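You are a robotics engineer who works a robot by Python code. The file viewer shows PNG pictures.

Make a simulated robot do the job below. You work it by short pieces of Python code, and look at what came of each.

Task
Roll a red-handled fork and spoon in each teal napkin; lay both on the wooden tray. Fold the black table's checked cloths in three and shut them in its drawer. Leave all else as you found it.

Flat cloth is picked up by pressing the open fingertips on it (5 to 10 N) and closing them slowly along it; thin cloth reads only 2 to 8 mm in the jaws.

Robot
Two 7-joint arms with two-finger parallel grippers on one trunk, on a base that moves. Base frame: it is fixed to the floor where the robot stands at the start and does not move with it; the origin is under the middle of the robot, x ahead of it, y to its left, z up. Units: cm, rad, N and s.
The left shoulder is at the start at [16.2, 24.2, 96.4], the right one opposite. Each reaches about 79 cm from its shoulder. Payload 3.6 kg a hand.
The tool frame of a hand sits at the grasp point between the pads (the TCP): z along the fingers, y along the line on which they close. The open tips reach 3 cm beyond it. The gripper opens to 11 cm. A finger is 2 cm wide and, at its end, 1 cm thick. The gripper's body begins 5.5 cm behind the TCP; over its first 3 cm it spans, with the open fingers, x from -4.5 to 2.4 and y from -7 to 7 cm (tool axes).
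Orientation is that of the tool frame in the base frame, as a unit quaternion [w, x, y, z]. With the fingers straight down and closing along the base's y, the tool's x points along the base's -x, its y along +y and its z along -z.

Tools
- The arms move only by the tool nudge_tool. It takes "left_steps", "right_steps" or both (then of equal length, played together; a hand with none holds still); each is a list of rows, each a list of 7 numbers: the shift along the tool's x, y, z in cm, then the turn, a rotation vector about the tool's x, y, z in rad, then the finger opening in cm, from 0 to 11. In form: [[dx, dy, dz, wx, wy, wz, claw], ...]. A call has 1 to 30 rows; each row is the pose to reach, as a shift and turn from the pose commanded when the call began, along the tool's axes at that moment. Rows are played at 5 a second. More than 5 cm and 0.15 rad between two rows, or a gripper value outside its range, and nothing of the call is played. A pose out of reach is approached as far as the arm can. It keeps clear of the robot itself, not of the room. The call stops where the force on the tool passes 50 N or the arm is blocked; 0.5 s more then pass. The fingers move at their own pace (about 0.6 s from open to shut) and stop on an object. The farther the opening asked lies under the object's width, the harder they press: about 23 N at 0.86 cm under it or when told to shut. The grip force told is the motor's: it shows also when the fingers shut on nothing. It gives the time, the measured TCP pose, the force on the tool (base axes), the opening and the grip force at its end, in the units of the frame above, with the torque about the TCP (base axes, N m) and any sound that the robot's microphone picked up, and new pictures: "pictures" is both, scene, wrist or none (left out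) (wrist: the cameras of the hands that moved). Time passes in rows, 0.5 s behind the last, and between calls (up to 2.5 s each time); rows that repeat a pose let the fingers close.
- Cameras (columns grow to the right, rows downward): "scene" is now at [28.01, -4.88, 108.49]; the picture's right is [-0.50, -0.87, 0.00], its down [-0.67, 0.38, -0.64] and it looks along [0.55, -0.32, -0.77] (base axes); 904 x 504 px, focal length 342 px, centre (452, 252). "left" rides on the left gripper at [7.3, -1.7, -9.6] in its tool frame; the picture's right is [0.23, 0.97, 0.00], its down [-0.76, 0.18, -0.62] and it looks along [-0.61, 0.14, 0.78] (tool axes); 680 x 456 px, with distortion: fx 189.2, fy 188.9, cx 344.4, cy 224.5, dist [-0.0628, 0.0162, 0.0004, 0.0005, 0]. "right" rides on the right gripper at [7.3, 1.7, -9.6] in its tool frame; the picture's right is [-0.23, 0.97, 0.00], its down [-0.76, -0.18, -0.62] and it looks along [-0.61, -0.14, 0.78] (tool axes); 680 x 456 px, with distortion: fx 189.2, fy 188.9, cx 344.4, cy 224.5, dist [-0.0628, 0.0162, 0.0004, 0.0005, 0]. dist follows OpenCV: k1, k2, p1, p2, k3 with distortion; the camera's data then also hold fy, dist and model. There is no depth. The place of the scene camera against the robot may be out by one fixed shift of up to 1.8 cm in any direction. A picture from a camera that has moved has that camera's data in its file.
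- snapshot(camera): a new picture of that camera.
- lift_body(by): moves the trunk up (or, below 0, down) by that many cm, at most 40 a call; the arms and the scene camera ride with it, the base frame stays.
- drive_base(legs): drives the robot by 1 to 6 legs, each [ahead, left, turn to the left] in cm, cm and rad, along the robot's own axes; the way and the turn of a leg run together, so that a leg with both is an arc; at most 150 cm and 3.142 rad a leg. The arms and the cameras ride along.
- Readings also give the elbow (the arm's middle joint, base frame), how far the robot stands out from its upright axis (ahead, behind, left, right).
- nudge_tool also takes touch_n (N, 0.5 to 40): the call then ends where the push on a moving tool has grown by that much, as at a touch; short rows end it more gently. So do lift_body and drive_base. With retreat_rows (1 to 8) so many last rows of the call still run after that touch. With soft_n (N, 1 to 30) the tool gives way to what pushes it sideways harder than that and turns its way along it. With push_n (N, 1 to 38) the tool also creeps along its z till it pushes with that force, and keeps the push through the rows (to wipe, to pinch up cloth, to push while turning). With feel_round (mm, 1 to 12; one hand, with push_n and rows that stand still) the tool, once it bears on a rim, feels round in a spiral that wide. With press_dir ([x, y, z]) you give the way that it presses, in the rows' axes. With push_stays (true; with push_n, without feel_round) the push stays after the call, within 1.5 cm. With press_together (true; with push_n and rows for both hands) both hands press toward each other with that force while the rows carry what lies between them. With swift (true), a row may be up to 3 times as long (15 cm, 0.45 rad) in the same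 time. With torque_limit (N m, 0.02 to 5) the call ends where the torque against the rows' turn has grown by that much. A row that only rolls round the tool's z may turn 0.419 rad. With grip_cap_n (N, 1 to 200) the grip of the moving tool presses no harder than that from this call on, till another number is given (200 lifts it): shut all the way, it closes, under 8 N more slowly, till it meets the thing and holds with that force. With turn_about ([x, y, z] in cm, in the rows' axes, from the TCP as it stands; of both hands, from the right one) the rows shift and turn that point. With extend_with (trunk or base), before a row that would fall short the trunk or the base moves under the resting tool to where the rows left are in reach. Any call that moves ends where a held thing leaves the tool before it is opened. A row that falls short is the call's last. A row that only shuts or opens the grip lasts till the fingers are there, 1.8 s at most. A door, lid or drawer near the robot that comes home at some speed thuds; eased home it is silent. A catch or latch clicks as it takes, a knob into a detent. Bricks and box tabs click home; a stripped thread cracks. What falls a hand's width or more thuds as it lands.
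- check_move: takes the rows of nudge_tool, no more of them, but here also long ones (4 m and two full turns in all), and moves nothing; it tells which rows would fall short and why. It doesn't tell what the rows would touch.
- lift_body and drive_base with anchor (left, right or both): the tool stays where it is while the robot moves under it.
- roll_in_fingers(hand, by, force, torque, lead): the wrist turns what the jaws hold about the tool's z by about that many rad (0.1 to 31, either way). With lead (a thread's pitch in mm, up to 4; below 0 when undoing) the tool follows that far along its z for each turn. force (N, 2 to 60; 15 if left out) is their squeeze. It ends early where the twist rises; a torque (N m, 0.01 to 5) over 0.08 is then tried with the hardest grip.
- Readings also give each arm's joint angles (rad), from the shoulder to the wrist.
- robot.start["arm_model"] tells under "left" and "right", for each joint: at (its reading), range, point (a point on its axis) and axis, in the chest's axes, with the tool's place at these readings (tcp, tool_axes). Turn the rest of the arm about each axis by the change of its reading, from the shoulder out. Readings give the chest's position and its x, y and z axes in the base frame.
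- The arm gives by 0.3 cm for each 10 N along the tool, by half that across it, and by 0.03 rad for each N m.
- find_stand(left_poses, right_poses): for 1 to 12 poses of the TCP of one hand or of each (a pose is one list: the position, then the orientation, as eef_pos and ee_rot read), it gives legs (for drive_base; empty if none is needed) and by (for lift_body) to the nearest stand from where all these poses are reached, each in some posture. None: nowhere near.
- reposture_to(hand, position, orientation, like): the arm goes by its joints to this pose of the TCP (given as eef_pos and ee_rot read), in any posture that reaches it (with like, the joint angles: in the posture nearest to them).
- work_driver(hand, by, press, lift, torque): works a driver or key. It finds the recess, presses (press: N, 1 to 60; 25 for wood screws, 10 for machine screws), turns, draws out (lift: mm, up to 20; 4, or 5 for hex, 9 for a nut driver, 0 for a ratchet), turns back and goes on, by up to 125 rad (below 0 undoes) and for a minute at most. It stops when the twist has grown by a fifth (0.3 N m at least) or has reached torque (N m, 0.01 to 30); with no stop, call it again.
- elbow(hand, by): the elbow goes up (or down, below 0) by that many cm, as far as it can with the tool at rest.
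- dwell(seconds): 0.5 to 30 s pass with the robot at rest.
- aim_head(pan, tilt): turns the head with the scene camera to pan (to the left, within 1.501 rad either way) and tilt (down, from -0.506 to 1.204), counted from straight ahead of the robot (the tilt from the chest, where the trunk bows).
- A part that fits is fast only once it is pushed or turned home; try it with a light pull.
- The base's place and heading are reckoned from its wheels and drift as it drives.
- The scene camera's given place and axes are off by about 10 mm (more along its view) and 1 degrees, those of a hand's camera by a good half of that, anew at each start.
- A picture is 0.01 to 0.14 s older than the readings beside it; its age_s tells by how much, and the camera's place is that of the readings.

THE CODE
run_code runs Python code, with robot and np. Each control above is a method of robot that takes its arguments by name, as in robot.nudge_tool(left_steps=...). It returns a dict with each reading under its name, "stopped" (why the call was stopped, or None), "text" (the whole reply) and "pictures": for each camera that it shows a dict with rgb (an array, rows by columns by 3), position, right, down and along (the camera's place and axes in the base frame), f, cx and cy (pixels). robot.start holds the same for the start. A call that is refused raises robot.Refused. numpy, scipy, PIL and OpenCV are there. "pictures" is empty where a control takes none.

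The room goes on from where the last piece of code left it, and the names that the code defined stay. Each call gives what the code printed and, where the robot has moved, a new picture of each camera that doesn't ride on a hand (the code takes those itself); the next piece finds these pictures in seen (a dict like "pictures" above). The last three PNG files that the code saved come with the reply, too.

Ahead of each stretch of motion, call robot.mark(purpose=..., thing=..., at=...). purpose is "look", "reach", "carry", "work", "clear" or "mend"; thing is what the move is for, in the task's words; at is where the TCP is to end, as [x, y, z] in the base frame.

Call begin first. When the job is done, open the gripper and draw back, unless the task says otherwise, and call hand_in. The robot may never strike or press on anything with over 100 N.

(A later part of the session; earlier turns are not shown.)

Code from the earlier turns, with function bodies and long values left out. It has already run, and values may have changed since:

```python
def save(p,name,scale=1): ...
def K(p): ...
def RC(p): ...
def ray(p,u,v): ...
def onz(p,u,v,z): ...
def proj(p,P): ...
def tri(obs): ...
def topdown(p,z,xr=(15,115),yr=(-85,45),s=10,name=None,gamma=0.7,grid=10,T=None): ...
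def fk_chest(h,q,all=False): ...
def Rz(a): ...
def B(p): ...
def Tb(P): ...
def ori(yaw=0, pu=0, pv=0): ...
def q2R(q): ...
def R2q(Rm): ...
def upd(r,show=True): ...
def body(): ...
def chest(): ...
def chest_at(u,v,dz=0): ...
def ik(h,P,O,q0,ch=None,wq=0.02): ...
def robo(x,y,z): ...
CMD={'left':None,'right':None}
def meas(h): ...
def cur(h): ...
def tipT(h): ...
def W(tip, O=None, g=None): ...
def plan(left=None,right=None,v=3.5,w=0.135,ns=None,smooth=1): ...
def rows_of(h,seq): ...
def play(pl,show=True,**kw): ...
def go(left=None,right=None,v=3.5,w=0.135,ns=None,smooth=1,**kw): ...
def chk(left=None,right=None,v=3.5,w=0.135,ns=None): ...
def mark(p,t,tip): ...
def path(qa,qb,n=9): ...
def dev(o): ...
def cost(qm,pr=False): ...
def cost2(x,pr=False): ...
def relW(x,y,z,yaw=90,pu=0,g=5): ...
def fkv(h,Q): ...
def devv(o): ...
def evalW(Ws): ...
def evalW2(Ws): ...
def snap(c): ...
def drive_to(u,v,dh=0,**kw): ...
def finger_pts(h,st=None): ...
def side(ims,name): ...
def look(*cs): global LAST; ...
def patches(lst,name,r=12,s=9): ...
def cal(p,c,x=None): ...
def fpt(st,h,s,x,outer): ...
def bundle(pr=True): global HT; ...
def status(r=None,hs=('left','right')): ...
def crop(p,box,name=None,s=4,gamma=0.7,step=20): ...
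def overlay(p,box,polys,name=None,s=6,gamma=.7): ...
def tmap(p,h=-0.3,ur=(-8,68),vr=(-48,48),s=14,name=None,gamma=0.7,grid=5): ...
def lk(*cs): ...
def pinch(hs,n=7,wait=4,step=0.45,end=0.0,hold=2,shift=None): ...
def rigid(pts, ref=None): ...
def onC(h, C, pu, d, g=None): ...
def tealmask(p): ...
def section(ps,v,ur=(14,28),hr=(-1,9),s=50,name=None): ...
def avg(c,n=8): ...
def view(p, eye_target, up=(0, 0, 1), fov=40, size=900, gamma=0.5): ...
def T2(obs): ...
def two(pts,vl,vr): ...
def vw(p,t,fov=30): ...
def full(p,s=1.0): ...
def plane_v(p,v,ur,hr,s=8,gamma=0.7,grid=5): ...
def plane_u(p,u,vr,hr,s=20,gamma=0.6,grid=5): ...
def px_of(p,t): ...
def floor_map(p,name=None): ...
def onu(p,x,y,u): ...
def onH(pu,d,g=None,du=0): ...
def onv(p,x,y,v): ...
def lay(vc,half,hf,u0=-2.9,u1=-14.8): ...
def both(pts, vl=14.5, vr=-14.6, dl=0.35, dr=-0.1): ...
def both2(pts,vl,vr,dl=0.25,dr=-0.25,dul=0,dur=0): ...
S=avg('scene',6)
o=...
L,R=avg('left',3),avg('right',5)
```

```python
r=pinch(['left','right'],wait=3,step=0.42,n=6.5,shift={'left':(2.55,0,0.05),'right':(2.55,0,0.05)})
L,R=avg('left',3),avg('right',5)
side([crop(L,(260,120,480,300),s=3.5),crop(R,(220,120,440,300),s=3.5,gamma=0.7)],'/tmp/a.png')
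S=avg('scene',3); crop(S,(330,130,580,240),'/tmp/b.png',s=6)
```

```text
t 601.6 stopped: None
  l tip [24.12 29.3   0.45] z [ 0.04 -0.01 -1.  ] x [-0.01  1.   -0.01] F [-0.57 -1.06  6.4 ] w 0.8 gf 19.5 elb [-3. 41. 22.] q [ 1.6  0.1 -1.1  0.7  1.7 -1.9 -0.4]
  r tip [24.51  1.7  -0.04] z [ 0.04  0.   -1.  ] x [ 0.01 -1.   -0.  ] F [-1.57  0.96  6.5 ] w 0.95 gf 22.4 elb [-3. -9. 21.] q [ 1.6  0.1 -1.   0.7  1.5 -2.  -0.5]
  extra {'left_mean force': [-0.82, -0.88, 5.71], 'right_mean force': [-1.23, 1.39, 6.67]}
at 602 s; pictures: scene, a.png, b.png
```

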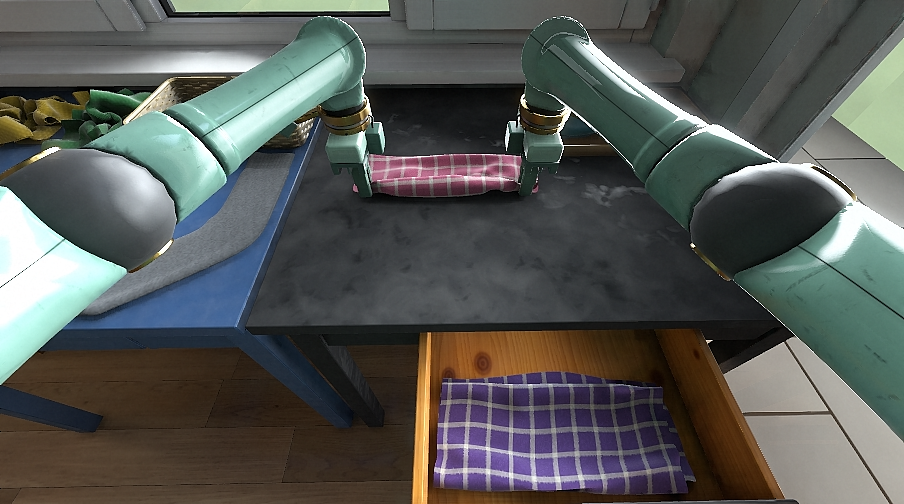

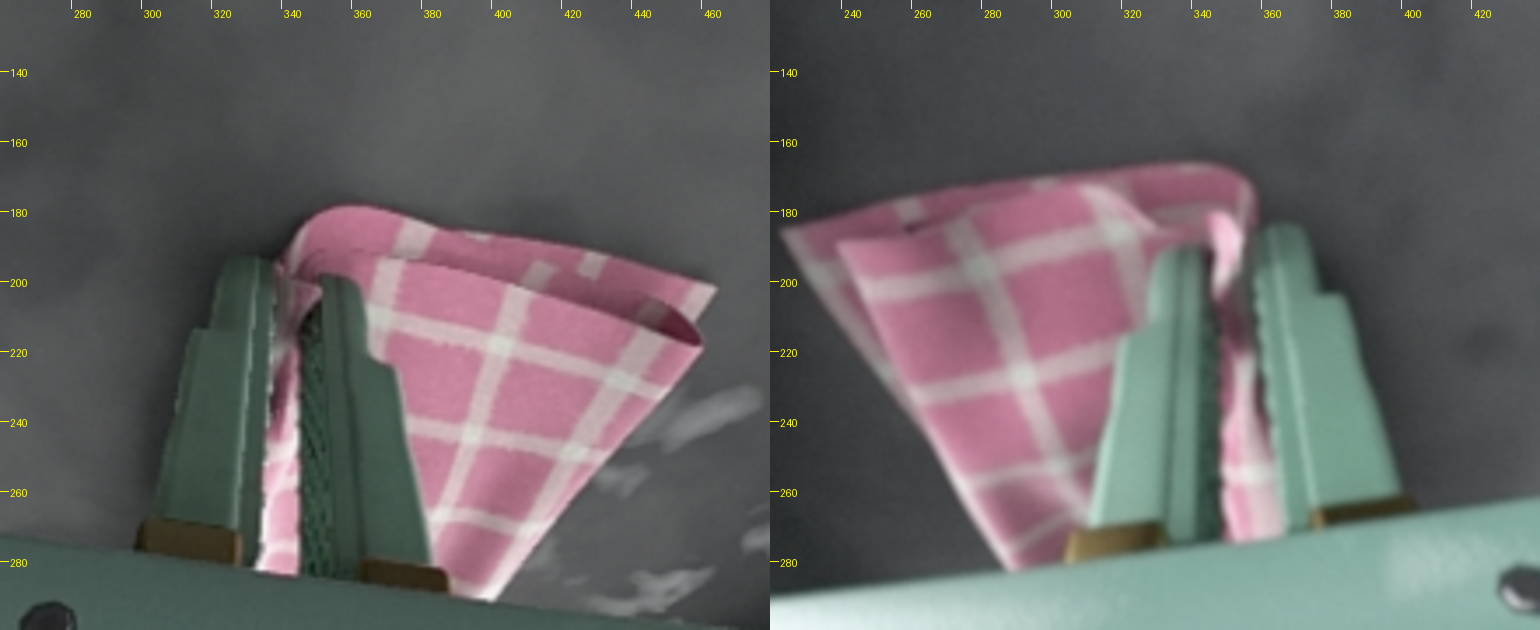

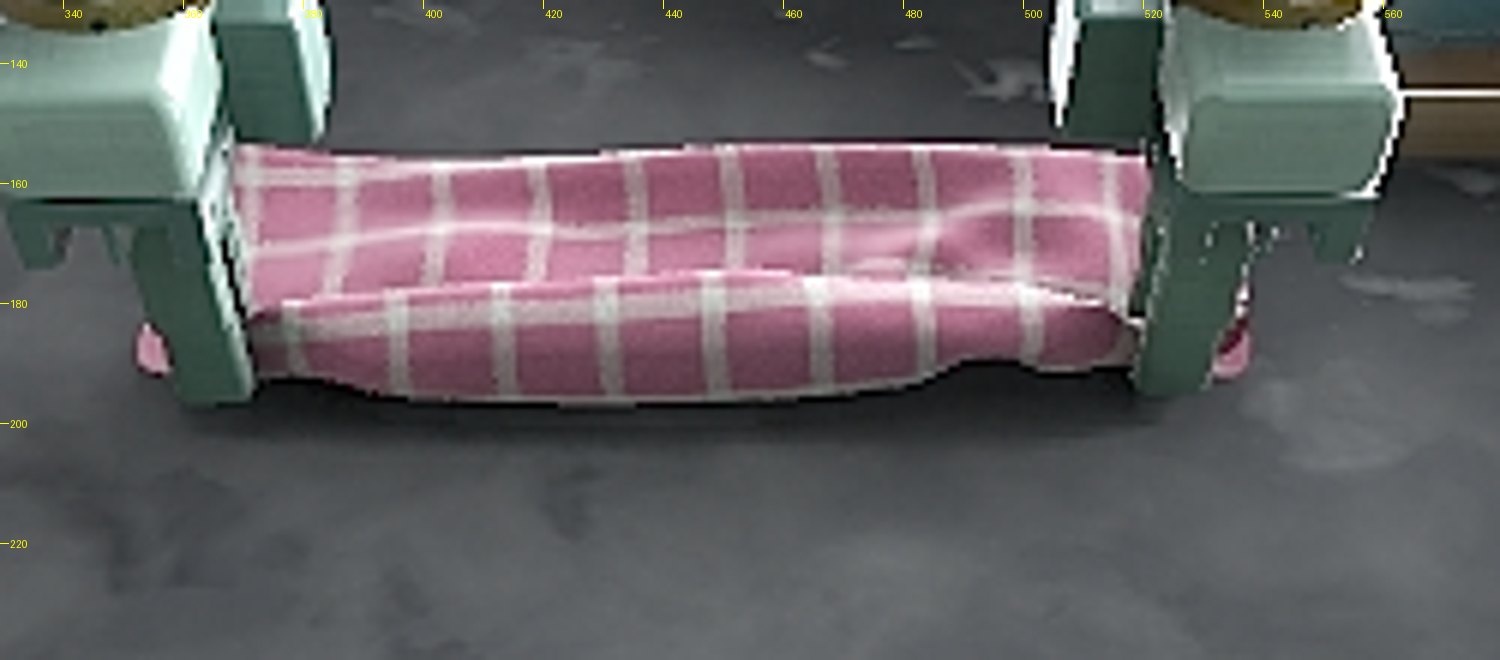

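```python
mark('carry','pink checked cloth',(-15.5,-13.5,-9.8))
CMD['left']=CMD['right']=None
go(left=[W((24.1,29.35,1.4),ori(-90,2.5),0),W((21,29.5,5.5),ori(-90,0),0)],right=[W((24.5,1.65,0.9),ori(90,2.5),0),W((21,1.5,5.0),ori(90,0),0)],ns=[3,3])
r=upd(robot.lift_body(by=9)); CMD['left']=CMD['right']=None; body()
L,R=avg('left',4),avg('right',6)
side([crop(L,(270,100,450,260),s=4.5),crop(R,(250,100,430,260),s=4.5,gamma=0.7)],'/tmp/a.png')
S=avg('scene',4); crop(S,(330,100,580,240),'/tmp/b.png',s=6)
```

```text
t 603.3 stopped: None
  l tip [21.11 29.61  5.14] z [-0.  0. -1.] x [-0.  1.  0.] F [ 0.86 -1.03  0.  ] w 0.78 gf 18.0 elb [-3. 45. 23.] q [ 1.7  0.2 -1.1  1.   1.9 -2.2 -0.2]
  r tip [21.15  1.45  4.66] z [-0. -0. -1.] x [-0. -1.  0.] F [ 0.64  0.77 -0.8 ] w 0.28 gf 7.4 elb [ -4. -12.  21.] q [ 1.6  0.2 -0.9  1.   1.8 -2.3 -0.1]
t 605.0 stopped: None
  l tip [21.1  29.6  13.94] z [-0. -0. -1.] x [ 0.  1. -0.] F [ 0.53 -0.49  0.2 ] w 0.78 gf 18.8 elb [-7. 38. 34.] q [ 1.6  0.  -0.8  0.6  1.5 -2.1 -0.5]
  r tip [21.2   1.49 13.44] z [-0. -0. -1.] x [-0. -1.  0.] F [ 0.35  0.7  -0.5 ] w 0.28 gf 7.5 elb [-7. -7. 33.] q [ 1.6 -0.  -0.7  0.5  1.5 -2.1 -0.5]
base uv [-47.44  15.41] rel heading 0.0 chest [-39.18  15.39  39.18] axes [[0.9479, -0.2257, -0.2249], [0.2316, 0.9728, 0.0], [0.2188, -0.0521, 0.9744]] travel [-22.4, 53.9] out [74.0, 29.0, 31.0, 31.0] head [0.0, 0.92]
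at 606 s; pictures: scene, a.png, b.png
```

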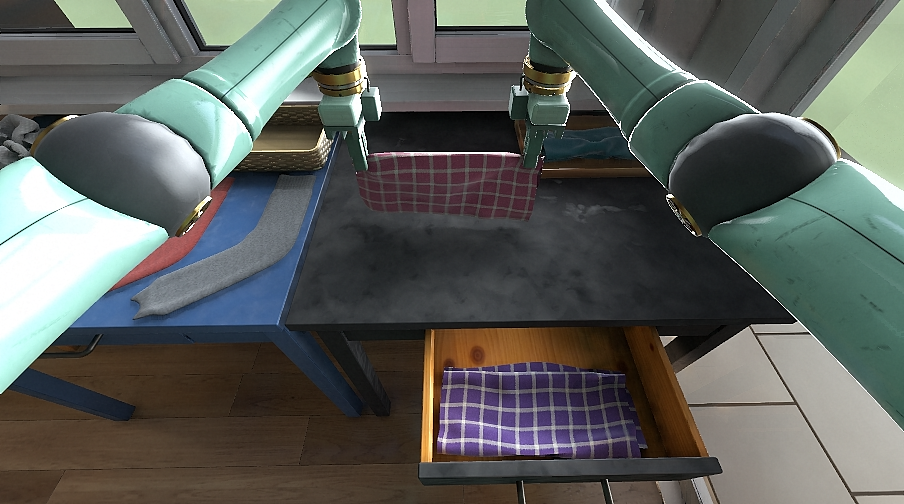

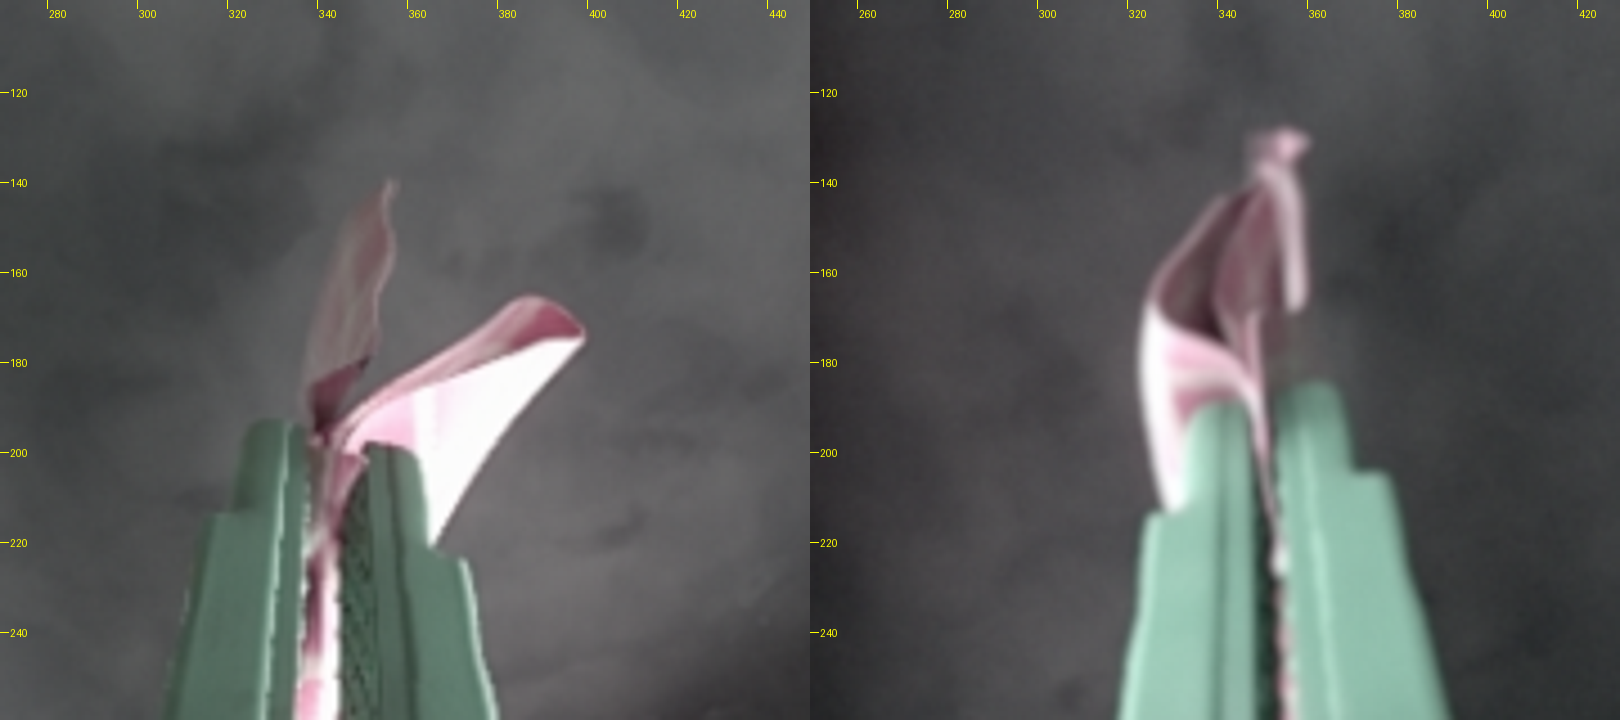

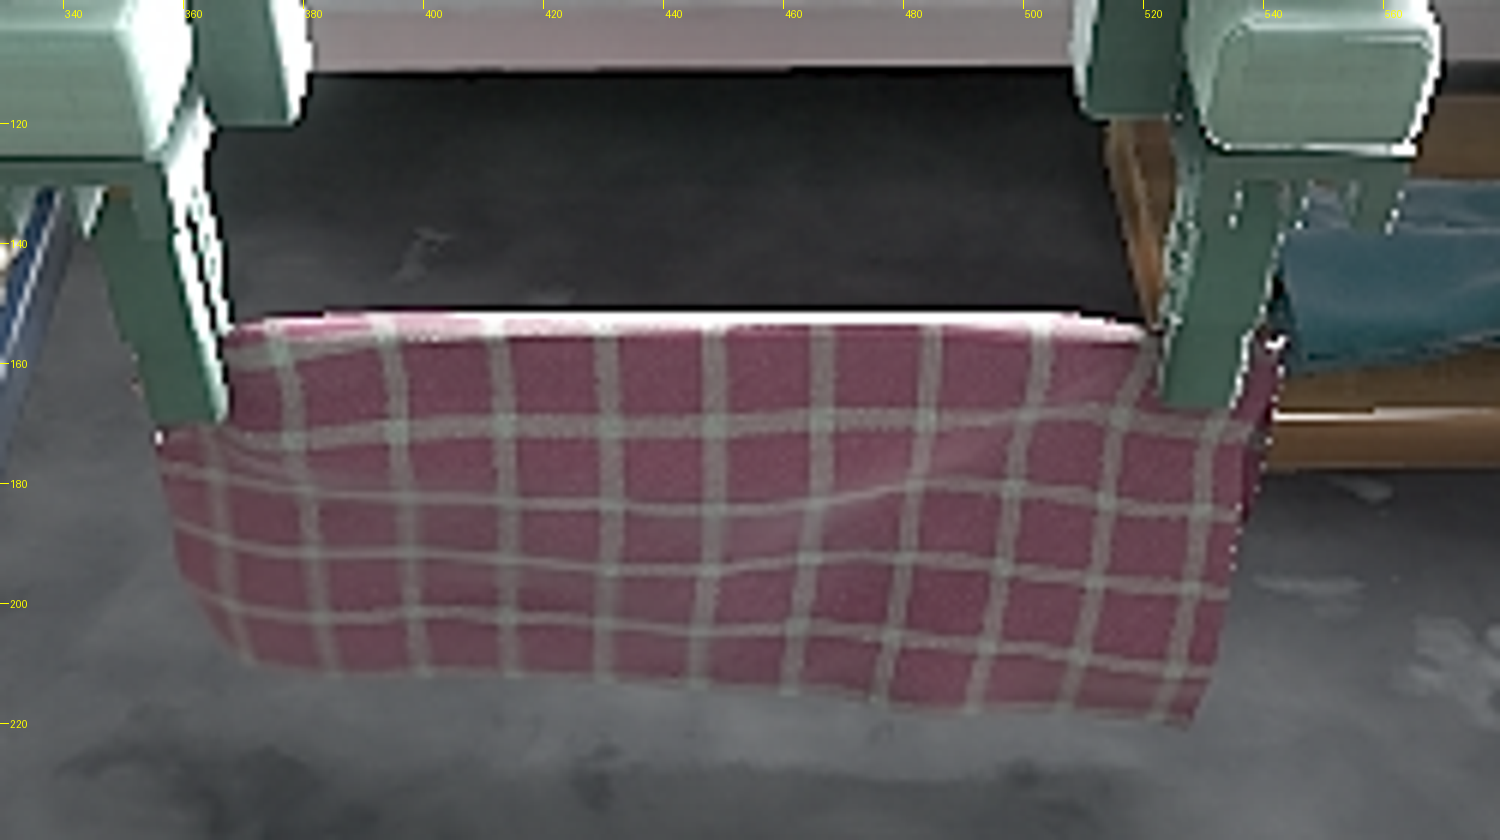

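```python
print('F right',T2([(R,357,130),(S,528,220.5)]),'F left',T2([(L,357,139),(S,366,207)]))
print(Tb(L['position']),Tb(R['position']))
for v in(-1.2,-0.6,0,0.5): print('loop right',v,onv(R,343,142,v),onv(R,326,166,v),onv(R,358,168,v))
for v in(30.5,31,31.5,32): print('loop left',v,onv(L,399,175,v),onv(L,387,165,v))
L,R=avg('left',8),avg('right',16)
side([crop(L,(320,125,420,225),s=8,step=10,gamma=0.9),crop(R,(300,120,400,220),s=8,gamma=0.7,step=10)],'/tmp/a.png')
```

```text
F right (array([19.7, -0.3,  1.2]), [0.03, 0.03]) F left (array([22.6, 31.7,  1.8]), [0.2, 0.2])
[19.45 37.33 26.2 ] [20.12 -5.79 25.75]
loop right -1.2 [21.18 -1.2   8.21] [22.39 -1.2  13.12] [20.25 -1.2  14.69]
loop right -0.6 [21.32 -0.6   5.92] [22.69 -0.6  11.47] [20.27 -0.6  13.25]
loop right 0 [21.46  0.    3.62] [22.99  0.    9.82] [20.29  0.   11.8 ]
loop right 0.5 [21.57  0.5   1.71] [23.23  0.5   8.45] [20.3  0.5 10.6]
loop left 30.5 [27.3 30.5  6.9] [26.38 30.5   4.5 ]
loop left 31 [26.72 31.    8.31] [25.88 31.    6.09]
loop left 31.5 [26.15 31.5   9.72] [25.37 31.5   7.68]
loop left 32 [25.57 32.   11.14] [24.86 32.    9.26]
at 606 s; pictures: a.png
```

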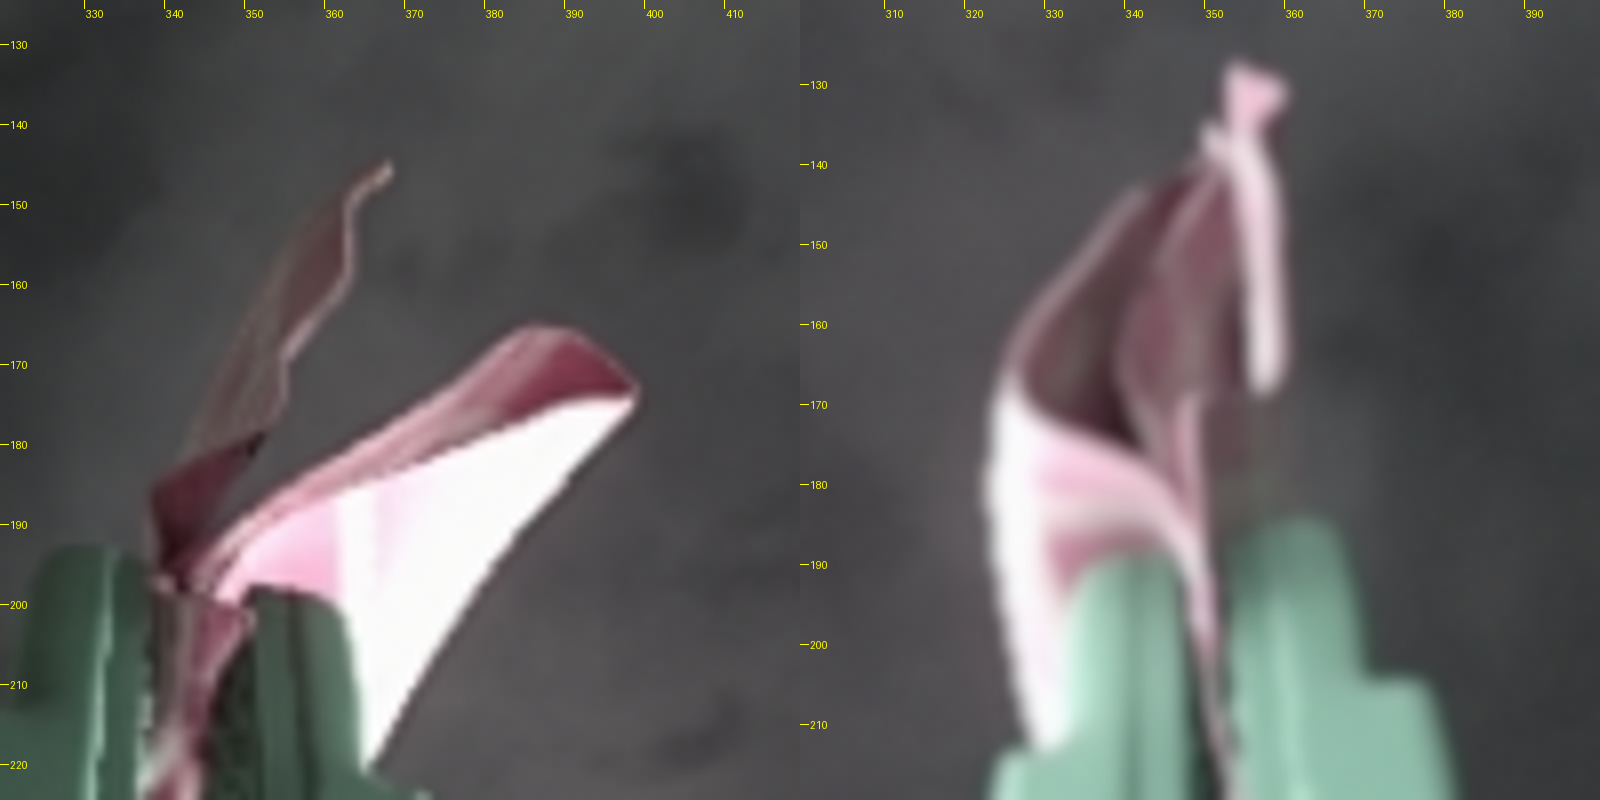

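```python
o=dict(left=[W((8,22,15.3),ori(-90),0),W((-4,15.2,15.3),ori(-90),0),W((-7.3,14.0,13.5),ori(-90),0),W((-7.3,14.0,5.5),ori(-90),0),W((-4.6,14.0,3.2),ori(-90),0)],
   right=[W((8,-6.1,14.8),ori(90),0),W((-4,-12.9,14.8),ori(90),0),W((-7.3,-14.1,13),ori(90),0),W((-7.3,-14.1,5.0),ori(90),0),W((-4.6,-14.1,2.7),ori(90),0)])
vv=[2.6,2.6,1.4,1.7,0.9]
chk(**o,v=vv); go(**o,v=vv)
L,R=avg('left',4),avg('right',8)
side([crop(L,(270,90,450,250),s=4.5),crop(R,(250,90,430,250),s=4.5,gamma=0.55)],'/tmp/a.png')
S=avg('scene',4); crop(S,(400,260,740,474),'/tmp/b.png',s=4)
```

```text
24 rows: every row is in reach
t 611.2 stopped: None
  l tip [-4.68 14.08  3.36] z [-0.    0.01 -1.  ] x [0.   1.   0.01] F [ 0.53 -0.49 -0.2 ] w 0.78 gf 18.5 elb [-12.  42.  21.] q [ 1.2  0.2 -1.3  1.7  1.8 -2.3  0.6]
  r tip [ -4.81 -14.06   2.96] z [-0. -0. -1.] x [-0.01 -1.    0.  ] F [0.13 0.75 0.  ] w 0.28 gf 6.8 elb [-26. -34.  24.] q [ 0.8  1.  -0.8  2.1  1.8 -2.  -0. ]
at 612 s; pictures: scene, a.png, b.png
```

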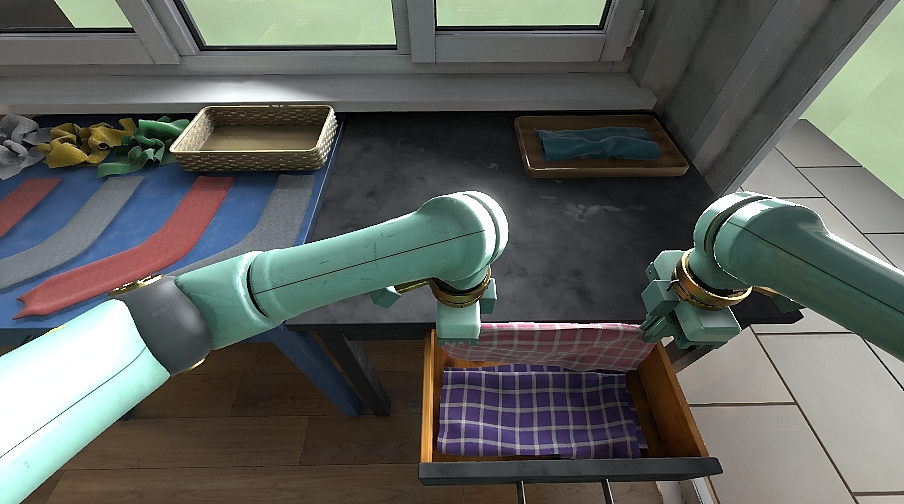

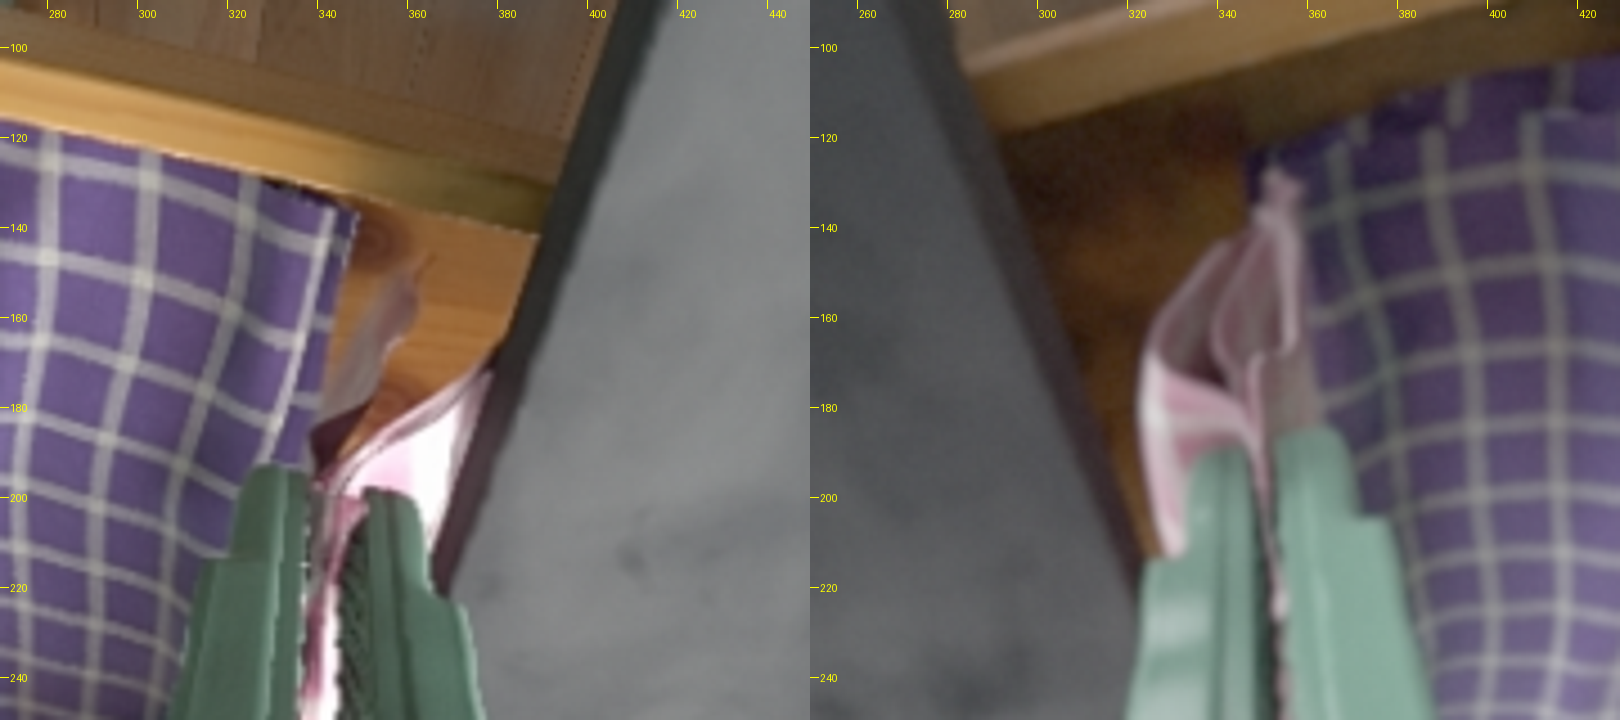

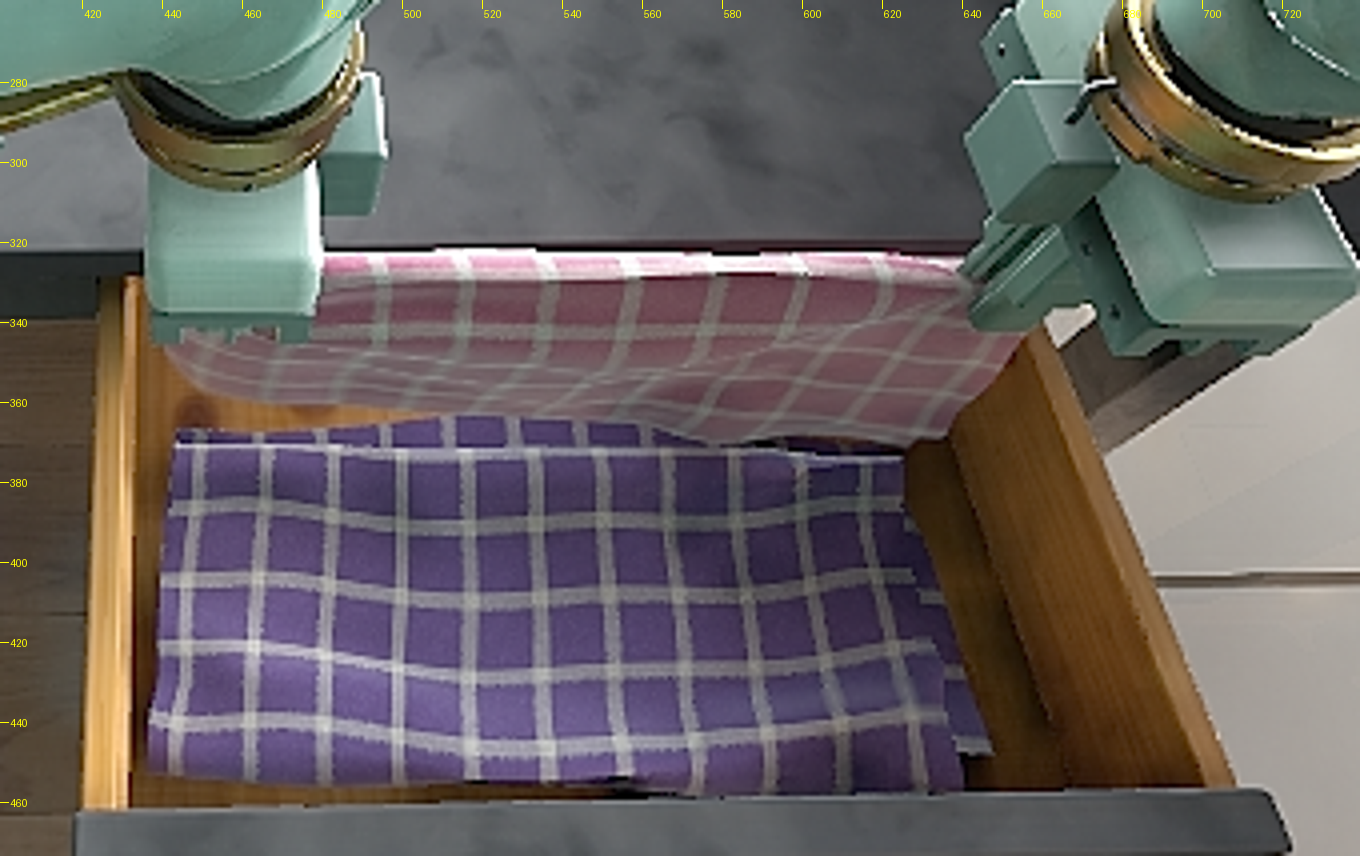

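```python
o=dict(left=[W((-5.2,14.1,1.9),ori(-90),0),W((-7,14.1,-0.4),ori(-90),0),W((-8.6,14.1,-3),ori(-90),0),W((-13.9,14.1,-9.0),ori(-90,6),0)],
   right=[W((-3.8,-14.1,1.6),ori(90),0),W((-5.1,-14.1,-0.5),ori(90),0),W((-6.5,-14.1,-3.1),ori(90),0),W((-13.9,-14.1,-9.5),ori(90,6),0)])
vv=[0.7,0.9,1.1,1.3]
go(**o,v=vv)
L,R=avg('left',4),avg('right',8)
side([crop(L,(260,140,500,320),s=3.4),crop(R,(190,130,430,310),s=3.4,gamma=0.55)],'/tmp/a.png')
S=avg('scene',6); tmap(S,-11.3,(-22,4),(-22,22),s=32,name='/tmp/b.png',grid=2)
```

```text
t 616.6 stopped: None
  l tip [-13.93  14.13  -8.84] z [ 0.11 -0.   -0.99] x [-0.  1. -0.] F [ 0.04 -0.61 -0.2 ] w 0.78 gf 18.2 elb [-20.  43.  13.] q [ 0.8  0.2 -1.5  1.8  1.2 -2.   0.6]
  r tip [-14.16 -13.95  -9.16] z [ 0.11  0.   -0.99] x [-0. -1. -0.] F [ 0.49  0.53 -0.3 ] w 0.28 gf 6.4 elb [-34. -35.  22.] q [ 0.3  1.1 -0.8  2.2  1.1 -1.5 -0.2]
at 617 s; pictures: scene, a.png, b.png
```

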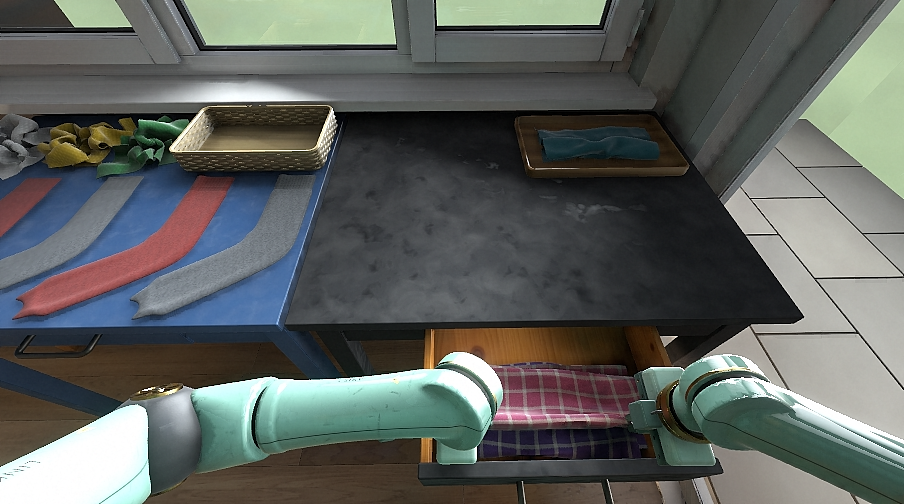

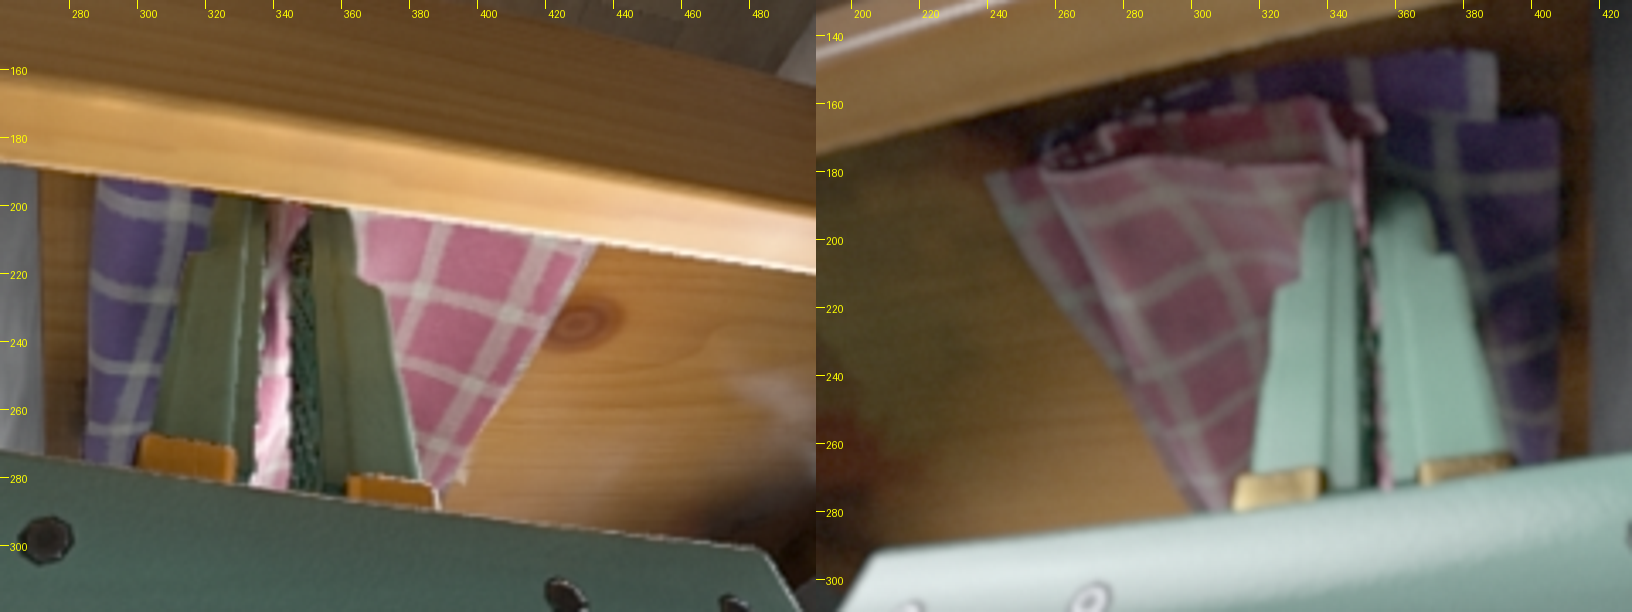

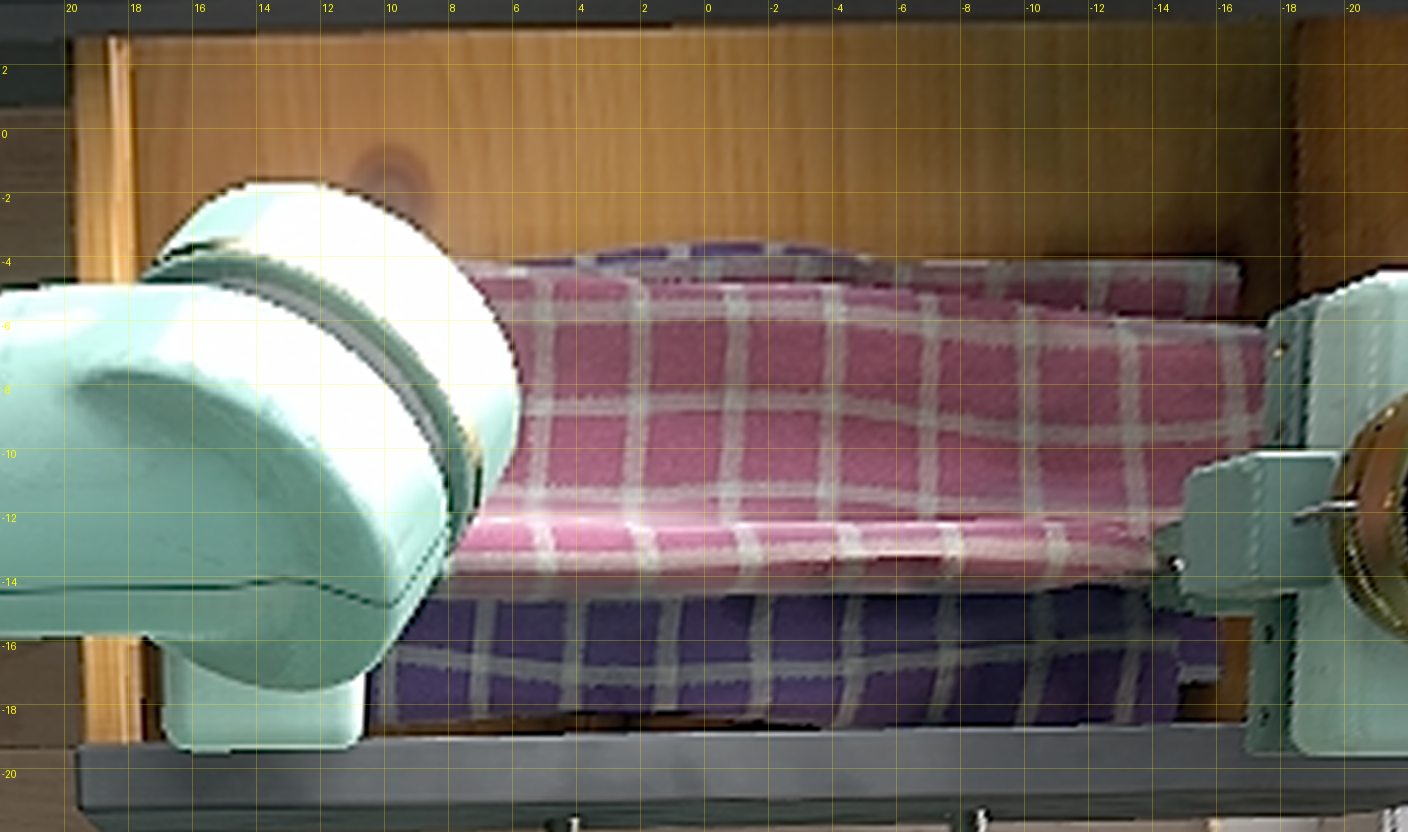

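```python
mark('clear','pink checked cloth',(-13,-14.1,5))
CMD['left']=CMD['right']=None
o=dict(left=[W((-13.9,14.1,-9.2),ori(-90,4),2.6),W((-16.2,14.1,-9.6),ori(-90,-9),2.8),W((-16.2,14.1,-5.5),ori(-90,-9),3.0),W((-14.5,15,1),ori(-90,-3),3.0),W((-10,20,6),ori(-90,0),3.0)],
   right=[W((-14.2,-14.0,-9.6),ori(90,4),2.6),W((-16.5,-14.0,-10.1),ori(90,-9),2.8),W((-16.5,-14.0,-6),ori(90,-9),3.0),W((-14.5,-14,0.5),ori(90,0),3.0),W((-11,-14,3.5),ori(90,8),3.0)])
vv=[1,0.7,1.4,2.5,3]; ns=[4,4,0,0,0]
chk(**o,v=vv,ns=ns); go(**o,v=vv,ns=ns)
L,R=avg('left',6),avg('right',10); S=avg('scene',6)
side([tmap(L,-10.8,(-21,0),(0,20),s=36,grid=2),tmap(R,-11.3,(-21,0),(-21,-1),s=36,grid=2,gamma=0.5)],'/tmp/a.png')
tmap(S,-11.2,(-22,4),(-22,22),s=32,name='/tmp/b.png',grid=2)
```

```text
17 rows: every row is in reach
t 620.8 stopped: None
  l tip [-10.01  20.02   6.01] z [-0.  0. -1.] x [0. 1. 0.] F [ 0.63 -0.05 -0.2 ] w 2.92 gf 0.0 elb [-12.  48.  22.] q [ 1.2  0.4 -1.3  2.1  1.9 -2.3  0.8]
  r tip [-10.86 -14.07   3.5 ] z [ 0.14  0.   -0.99] x [ 0. -1. -0.] F [ 0.39  0.09 -0.2 ] w 2.88 gf 0.1 elb [-31. -37.  27.] q [ 0.5  1.2 -0.7  2.4  1.5 -1.8  0. ]
at 621 s; pictures: scene, a.png, b.png
```

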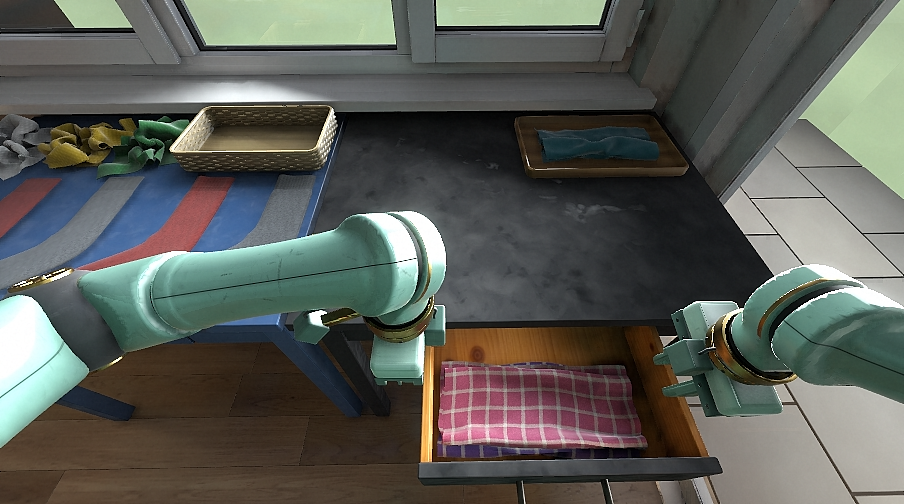

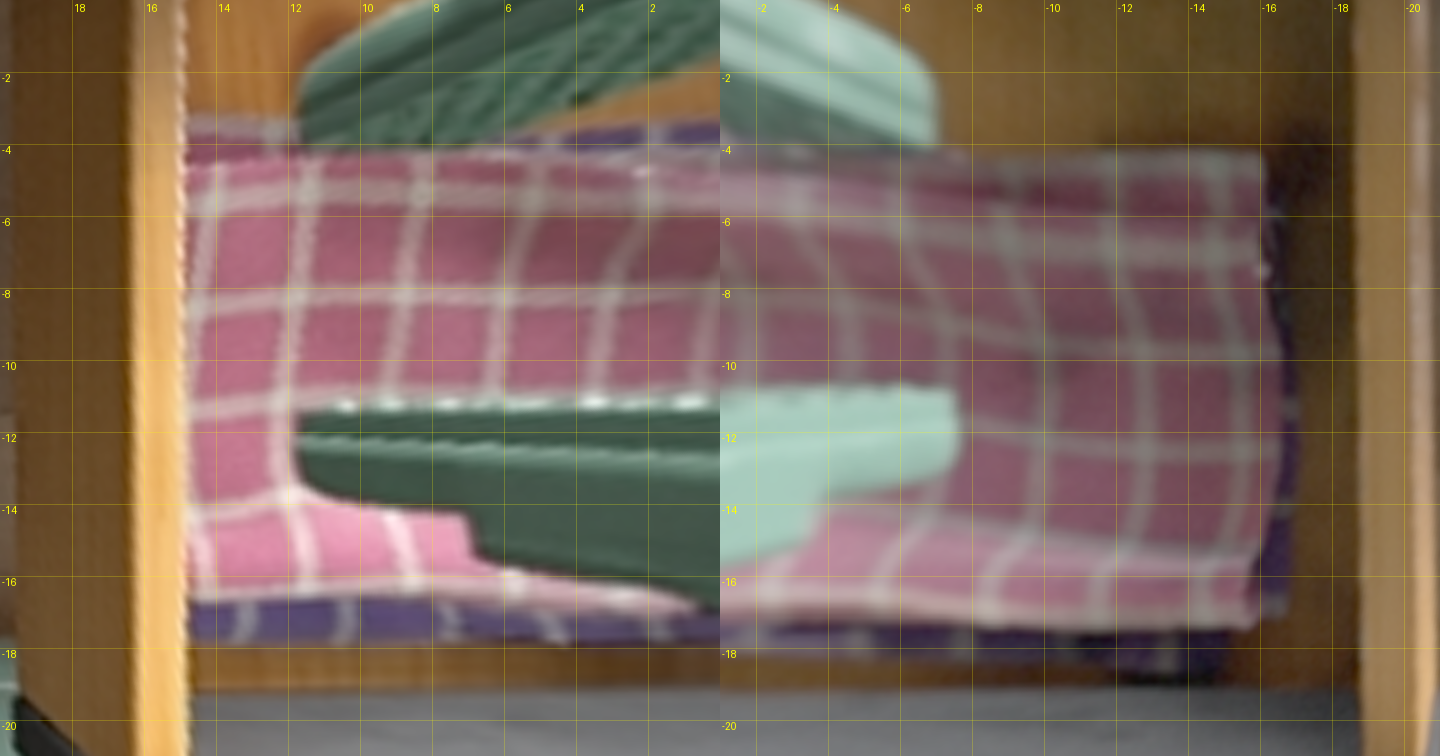

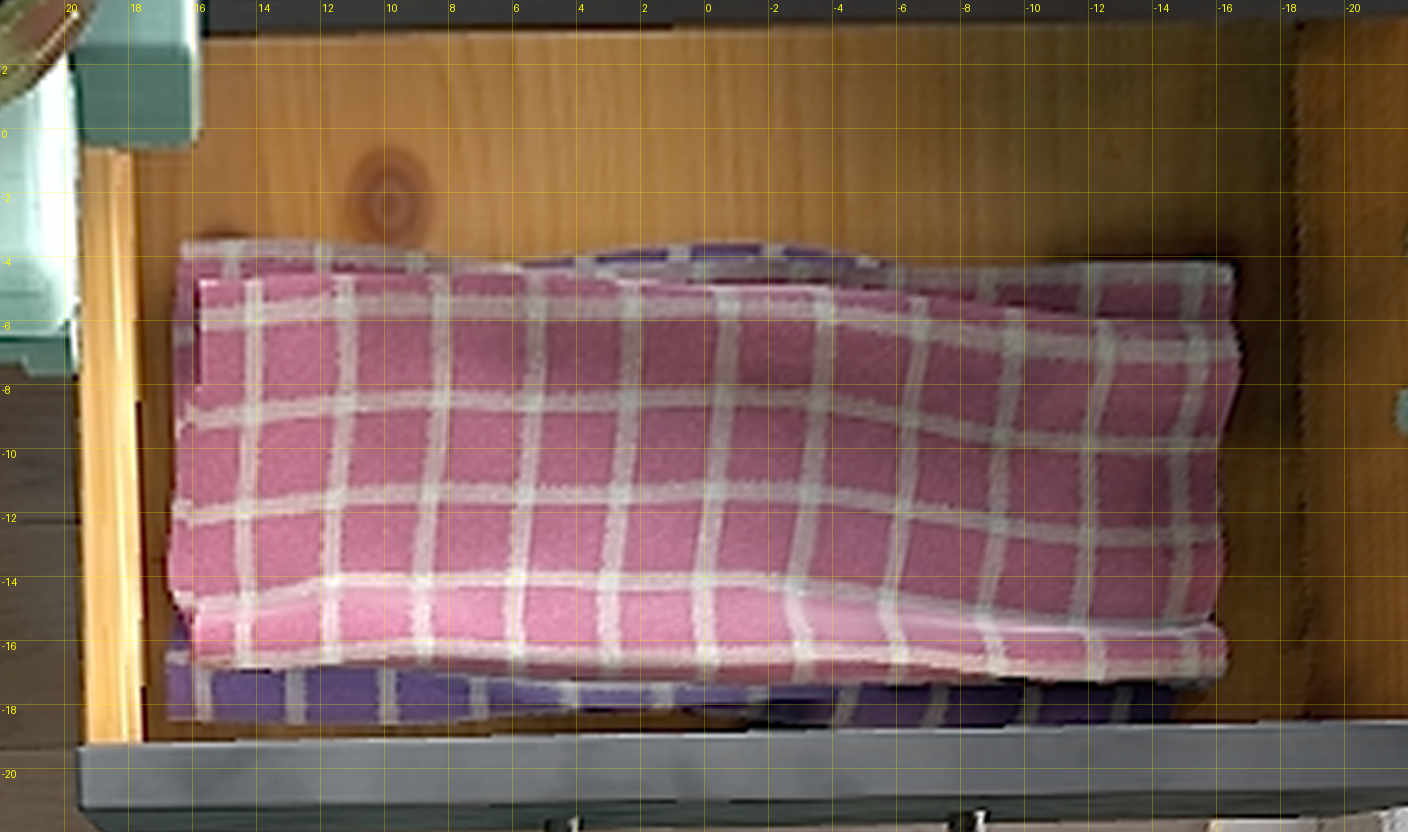

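```python
L,R=avg('left',12),avg('right',24); S=avg('scene',10)
print(Tb(L['position']),Tb(R['position']),Tb(S['position']))
side([view(L,(-14,11,-10.5),up=(1,0,0),fov=32,size=850,gamma=.7),view(R,(-14,-12,-11),up=(1,0,0),fov=32,size=850,gamma=.45)],'/tmp/a.png')
crop(S,(425,350,665,475),'/tmp/b.png',s=7,step=10)
side([crop(L,(255,110,345,250),s=6,step=10),crop(R,(340,100,440,240),s=6,gamma=0.45,step=10)],'/tmp/c.png')
```

```text
[-11.55  27.73  18.27] [-13.48 -21.4   15.29] [-26.17  14.46  49.79]
at 621 s; pictures: a.png, b.png, c.png
```

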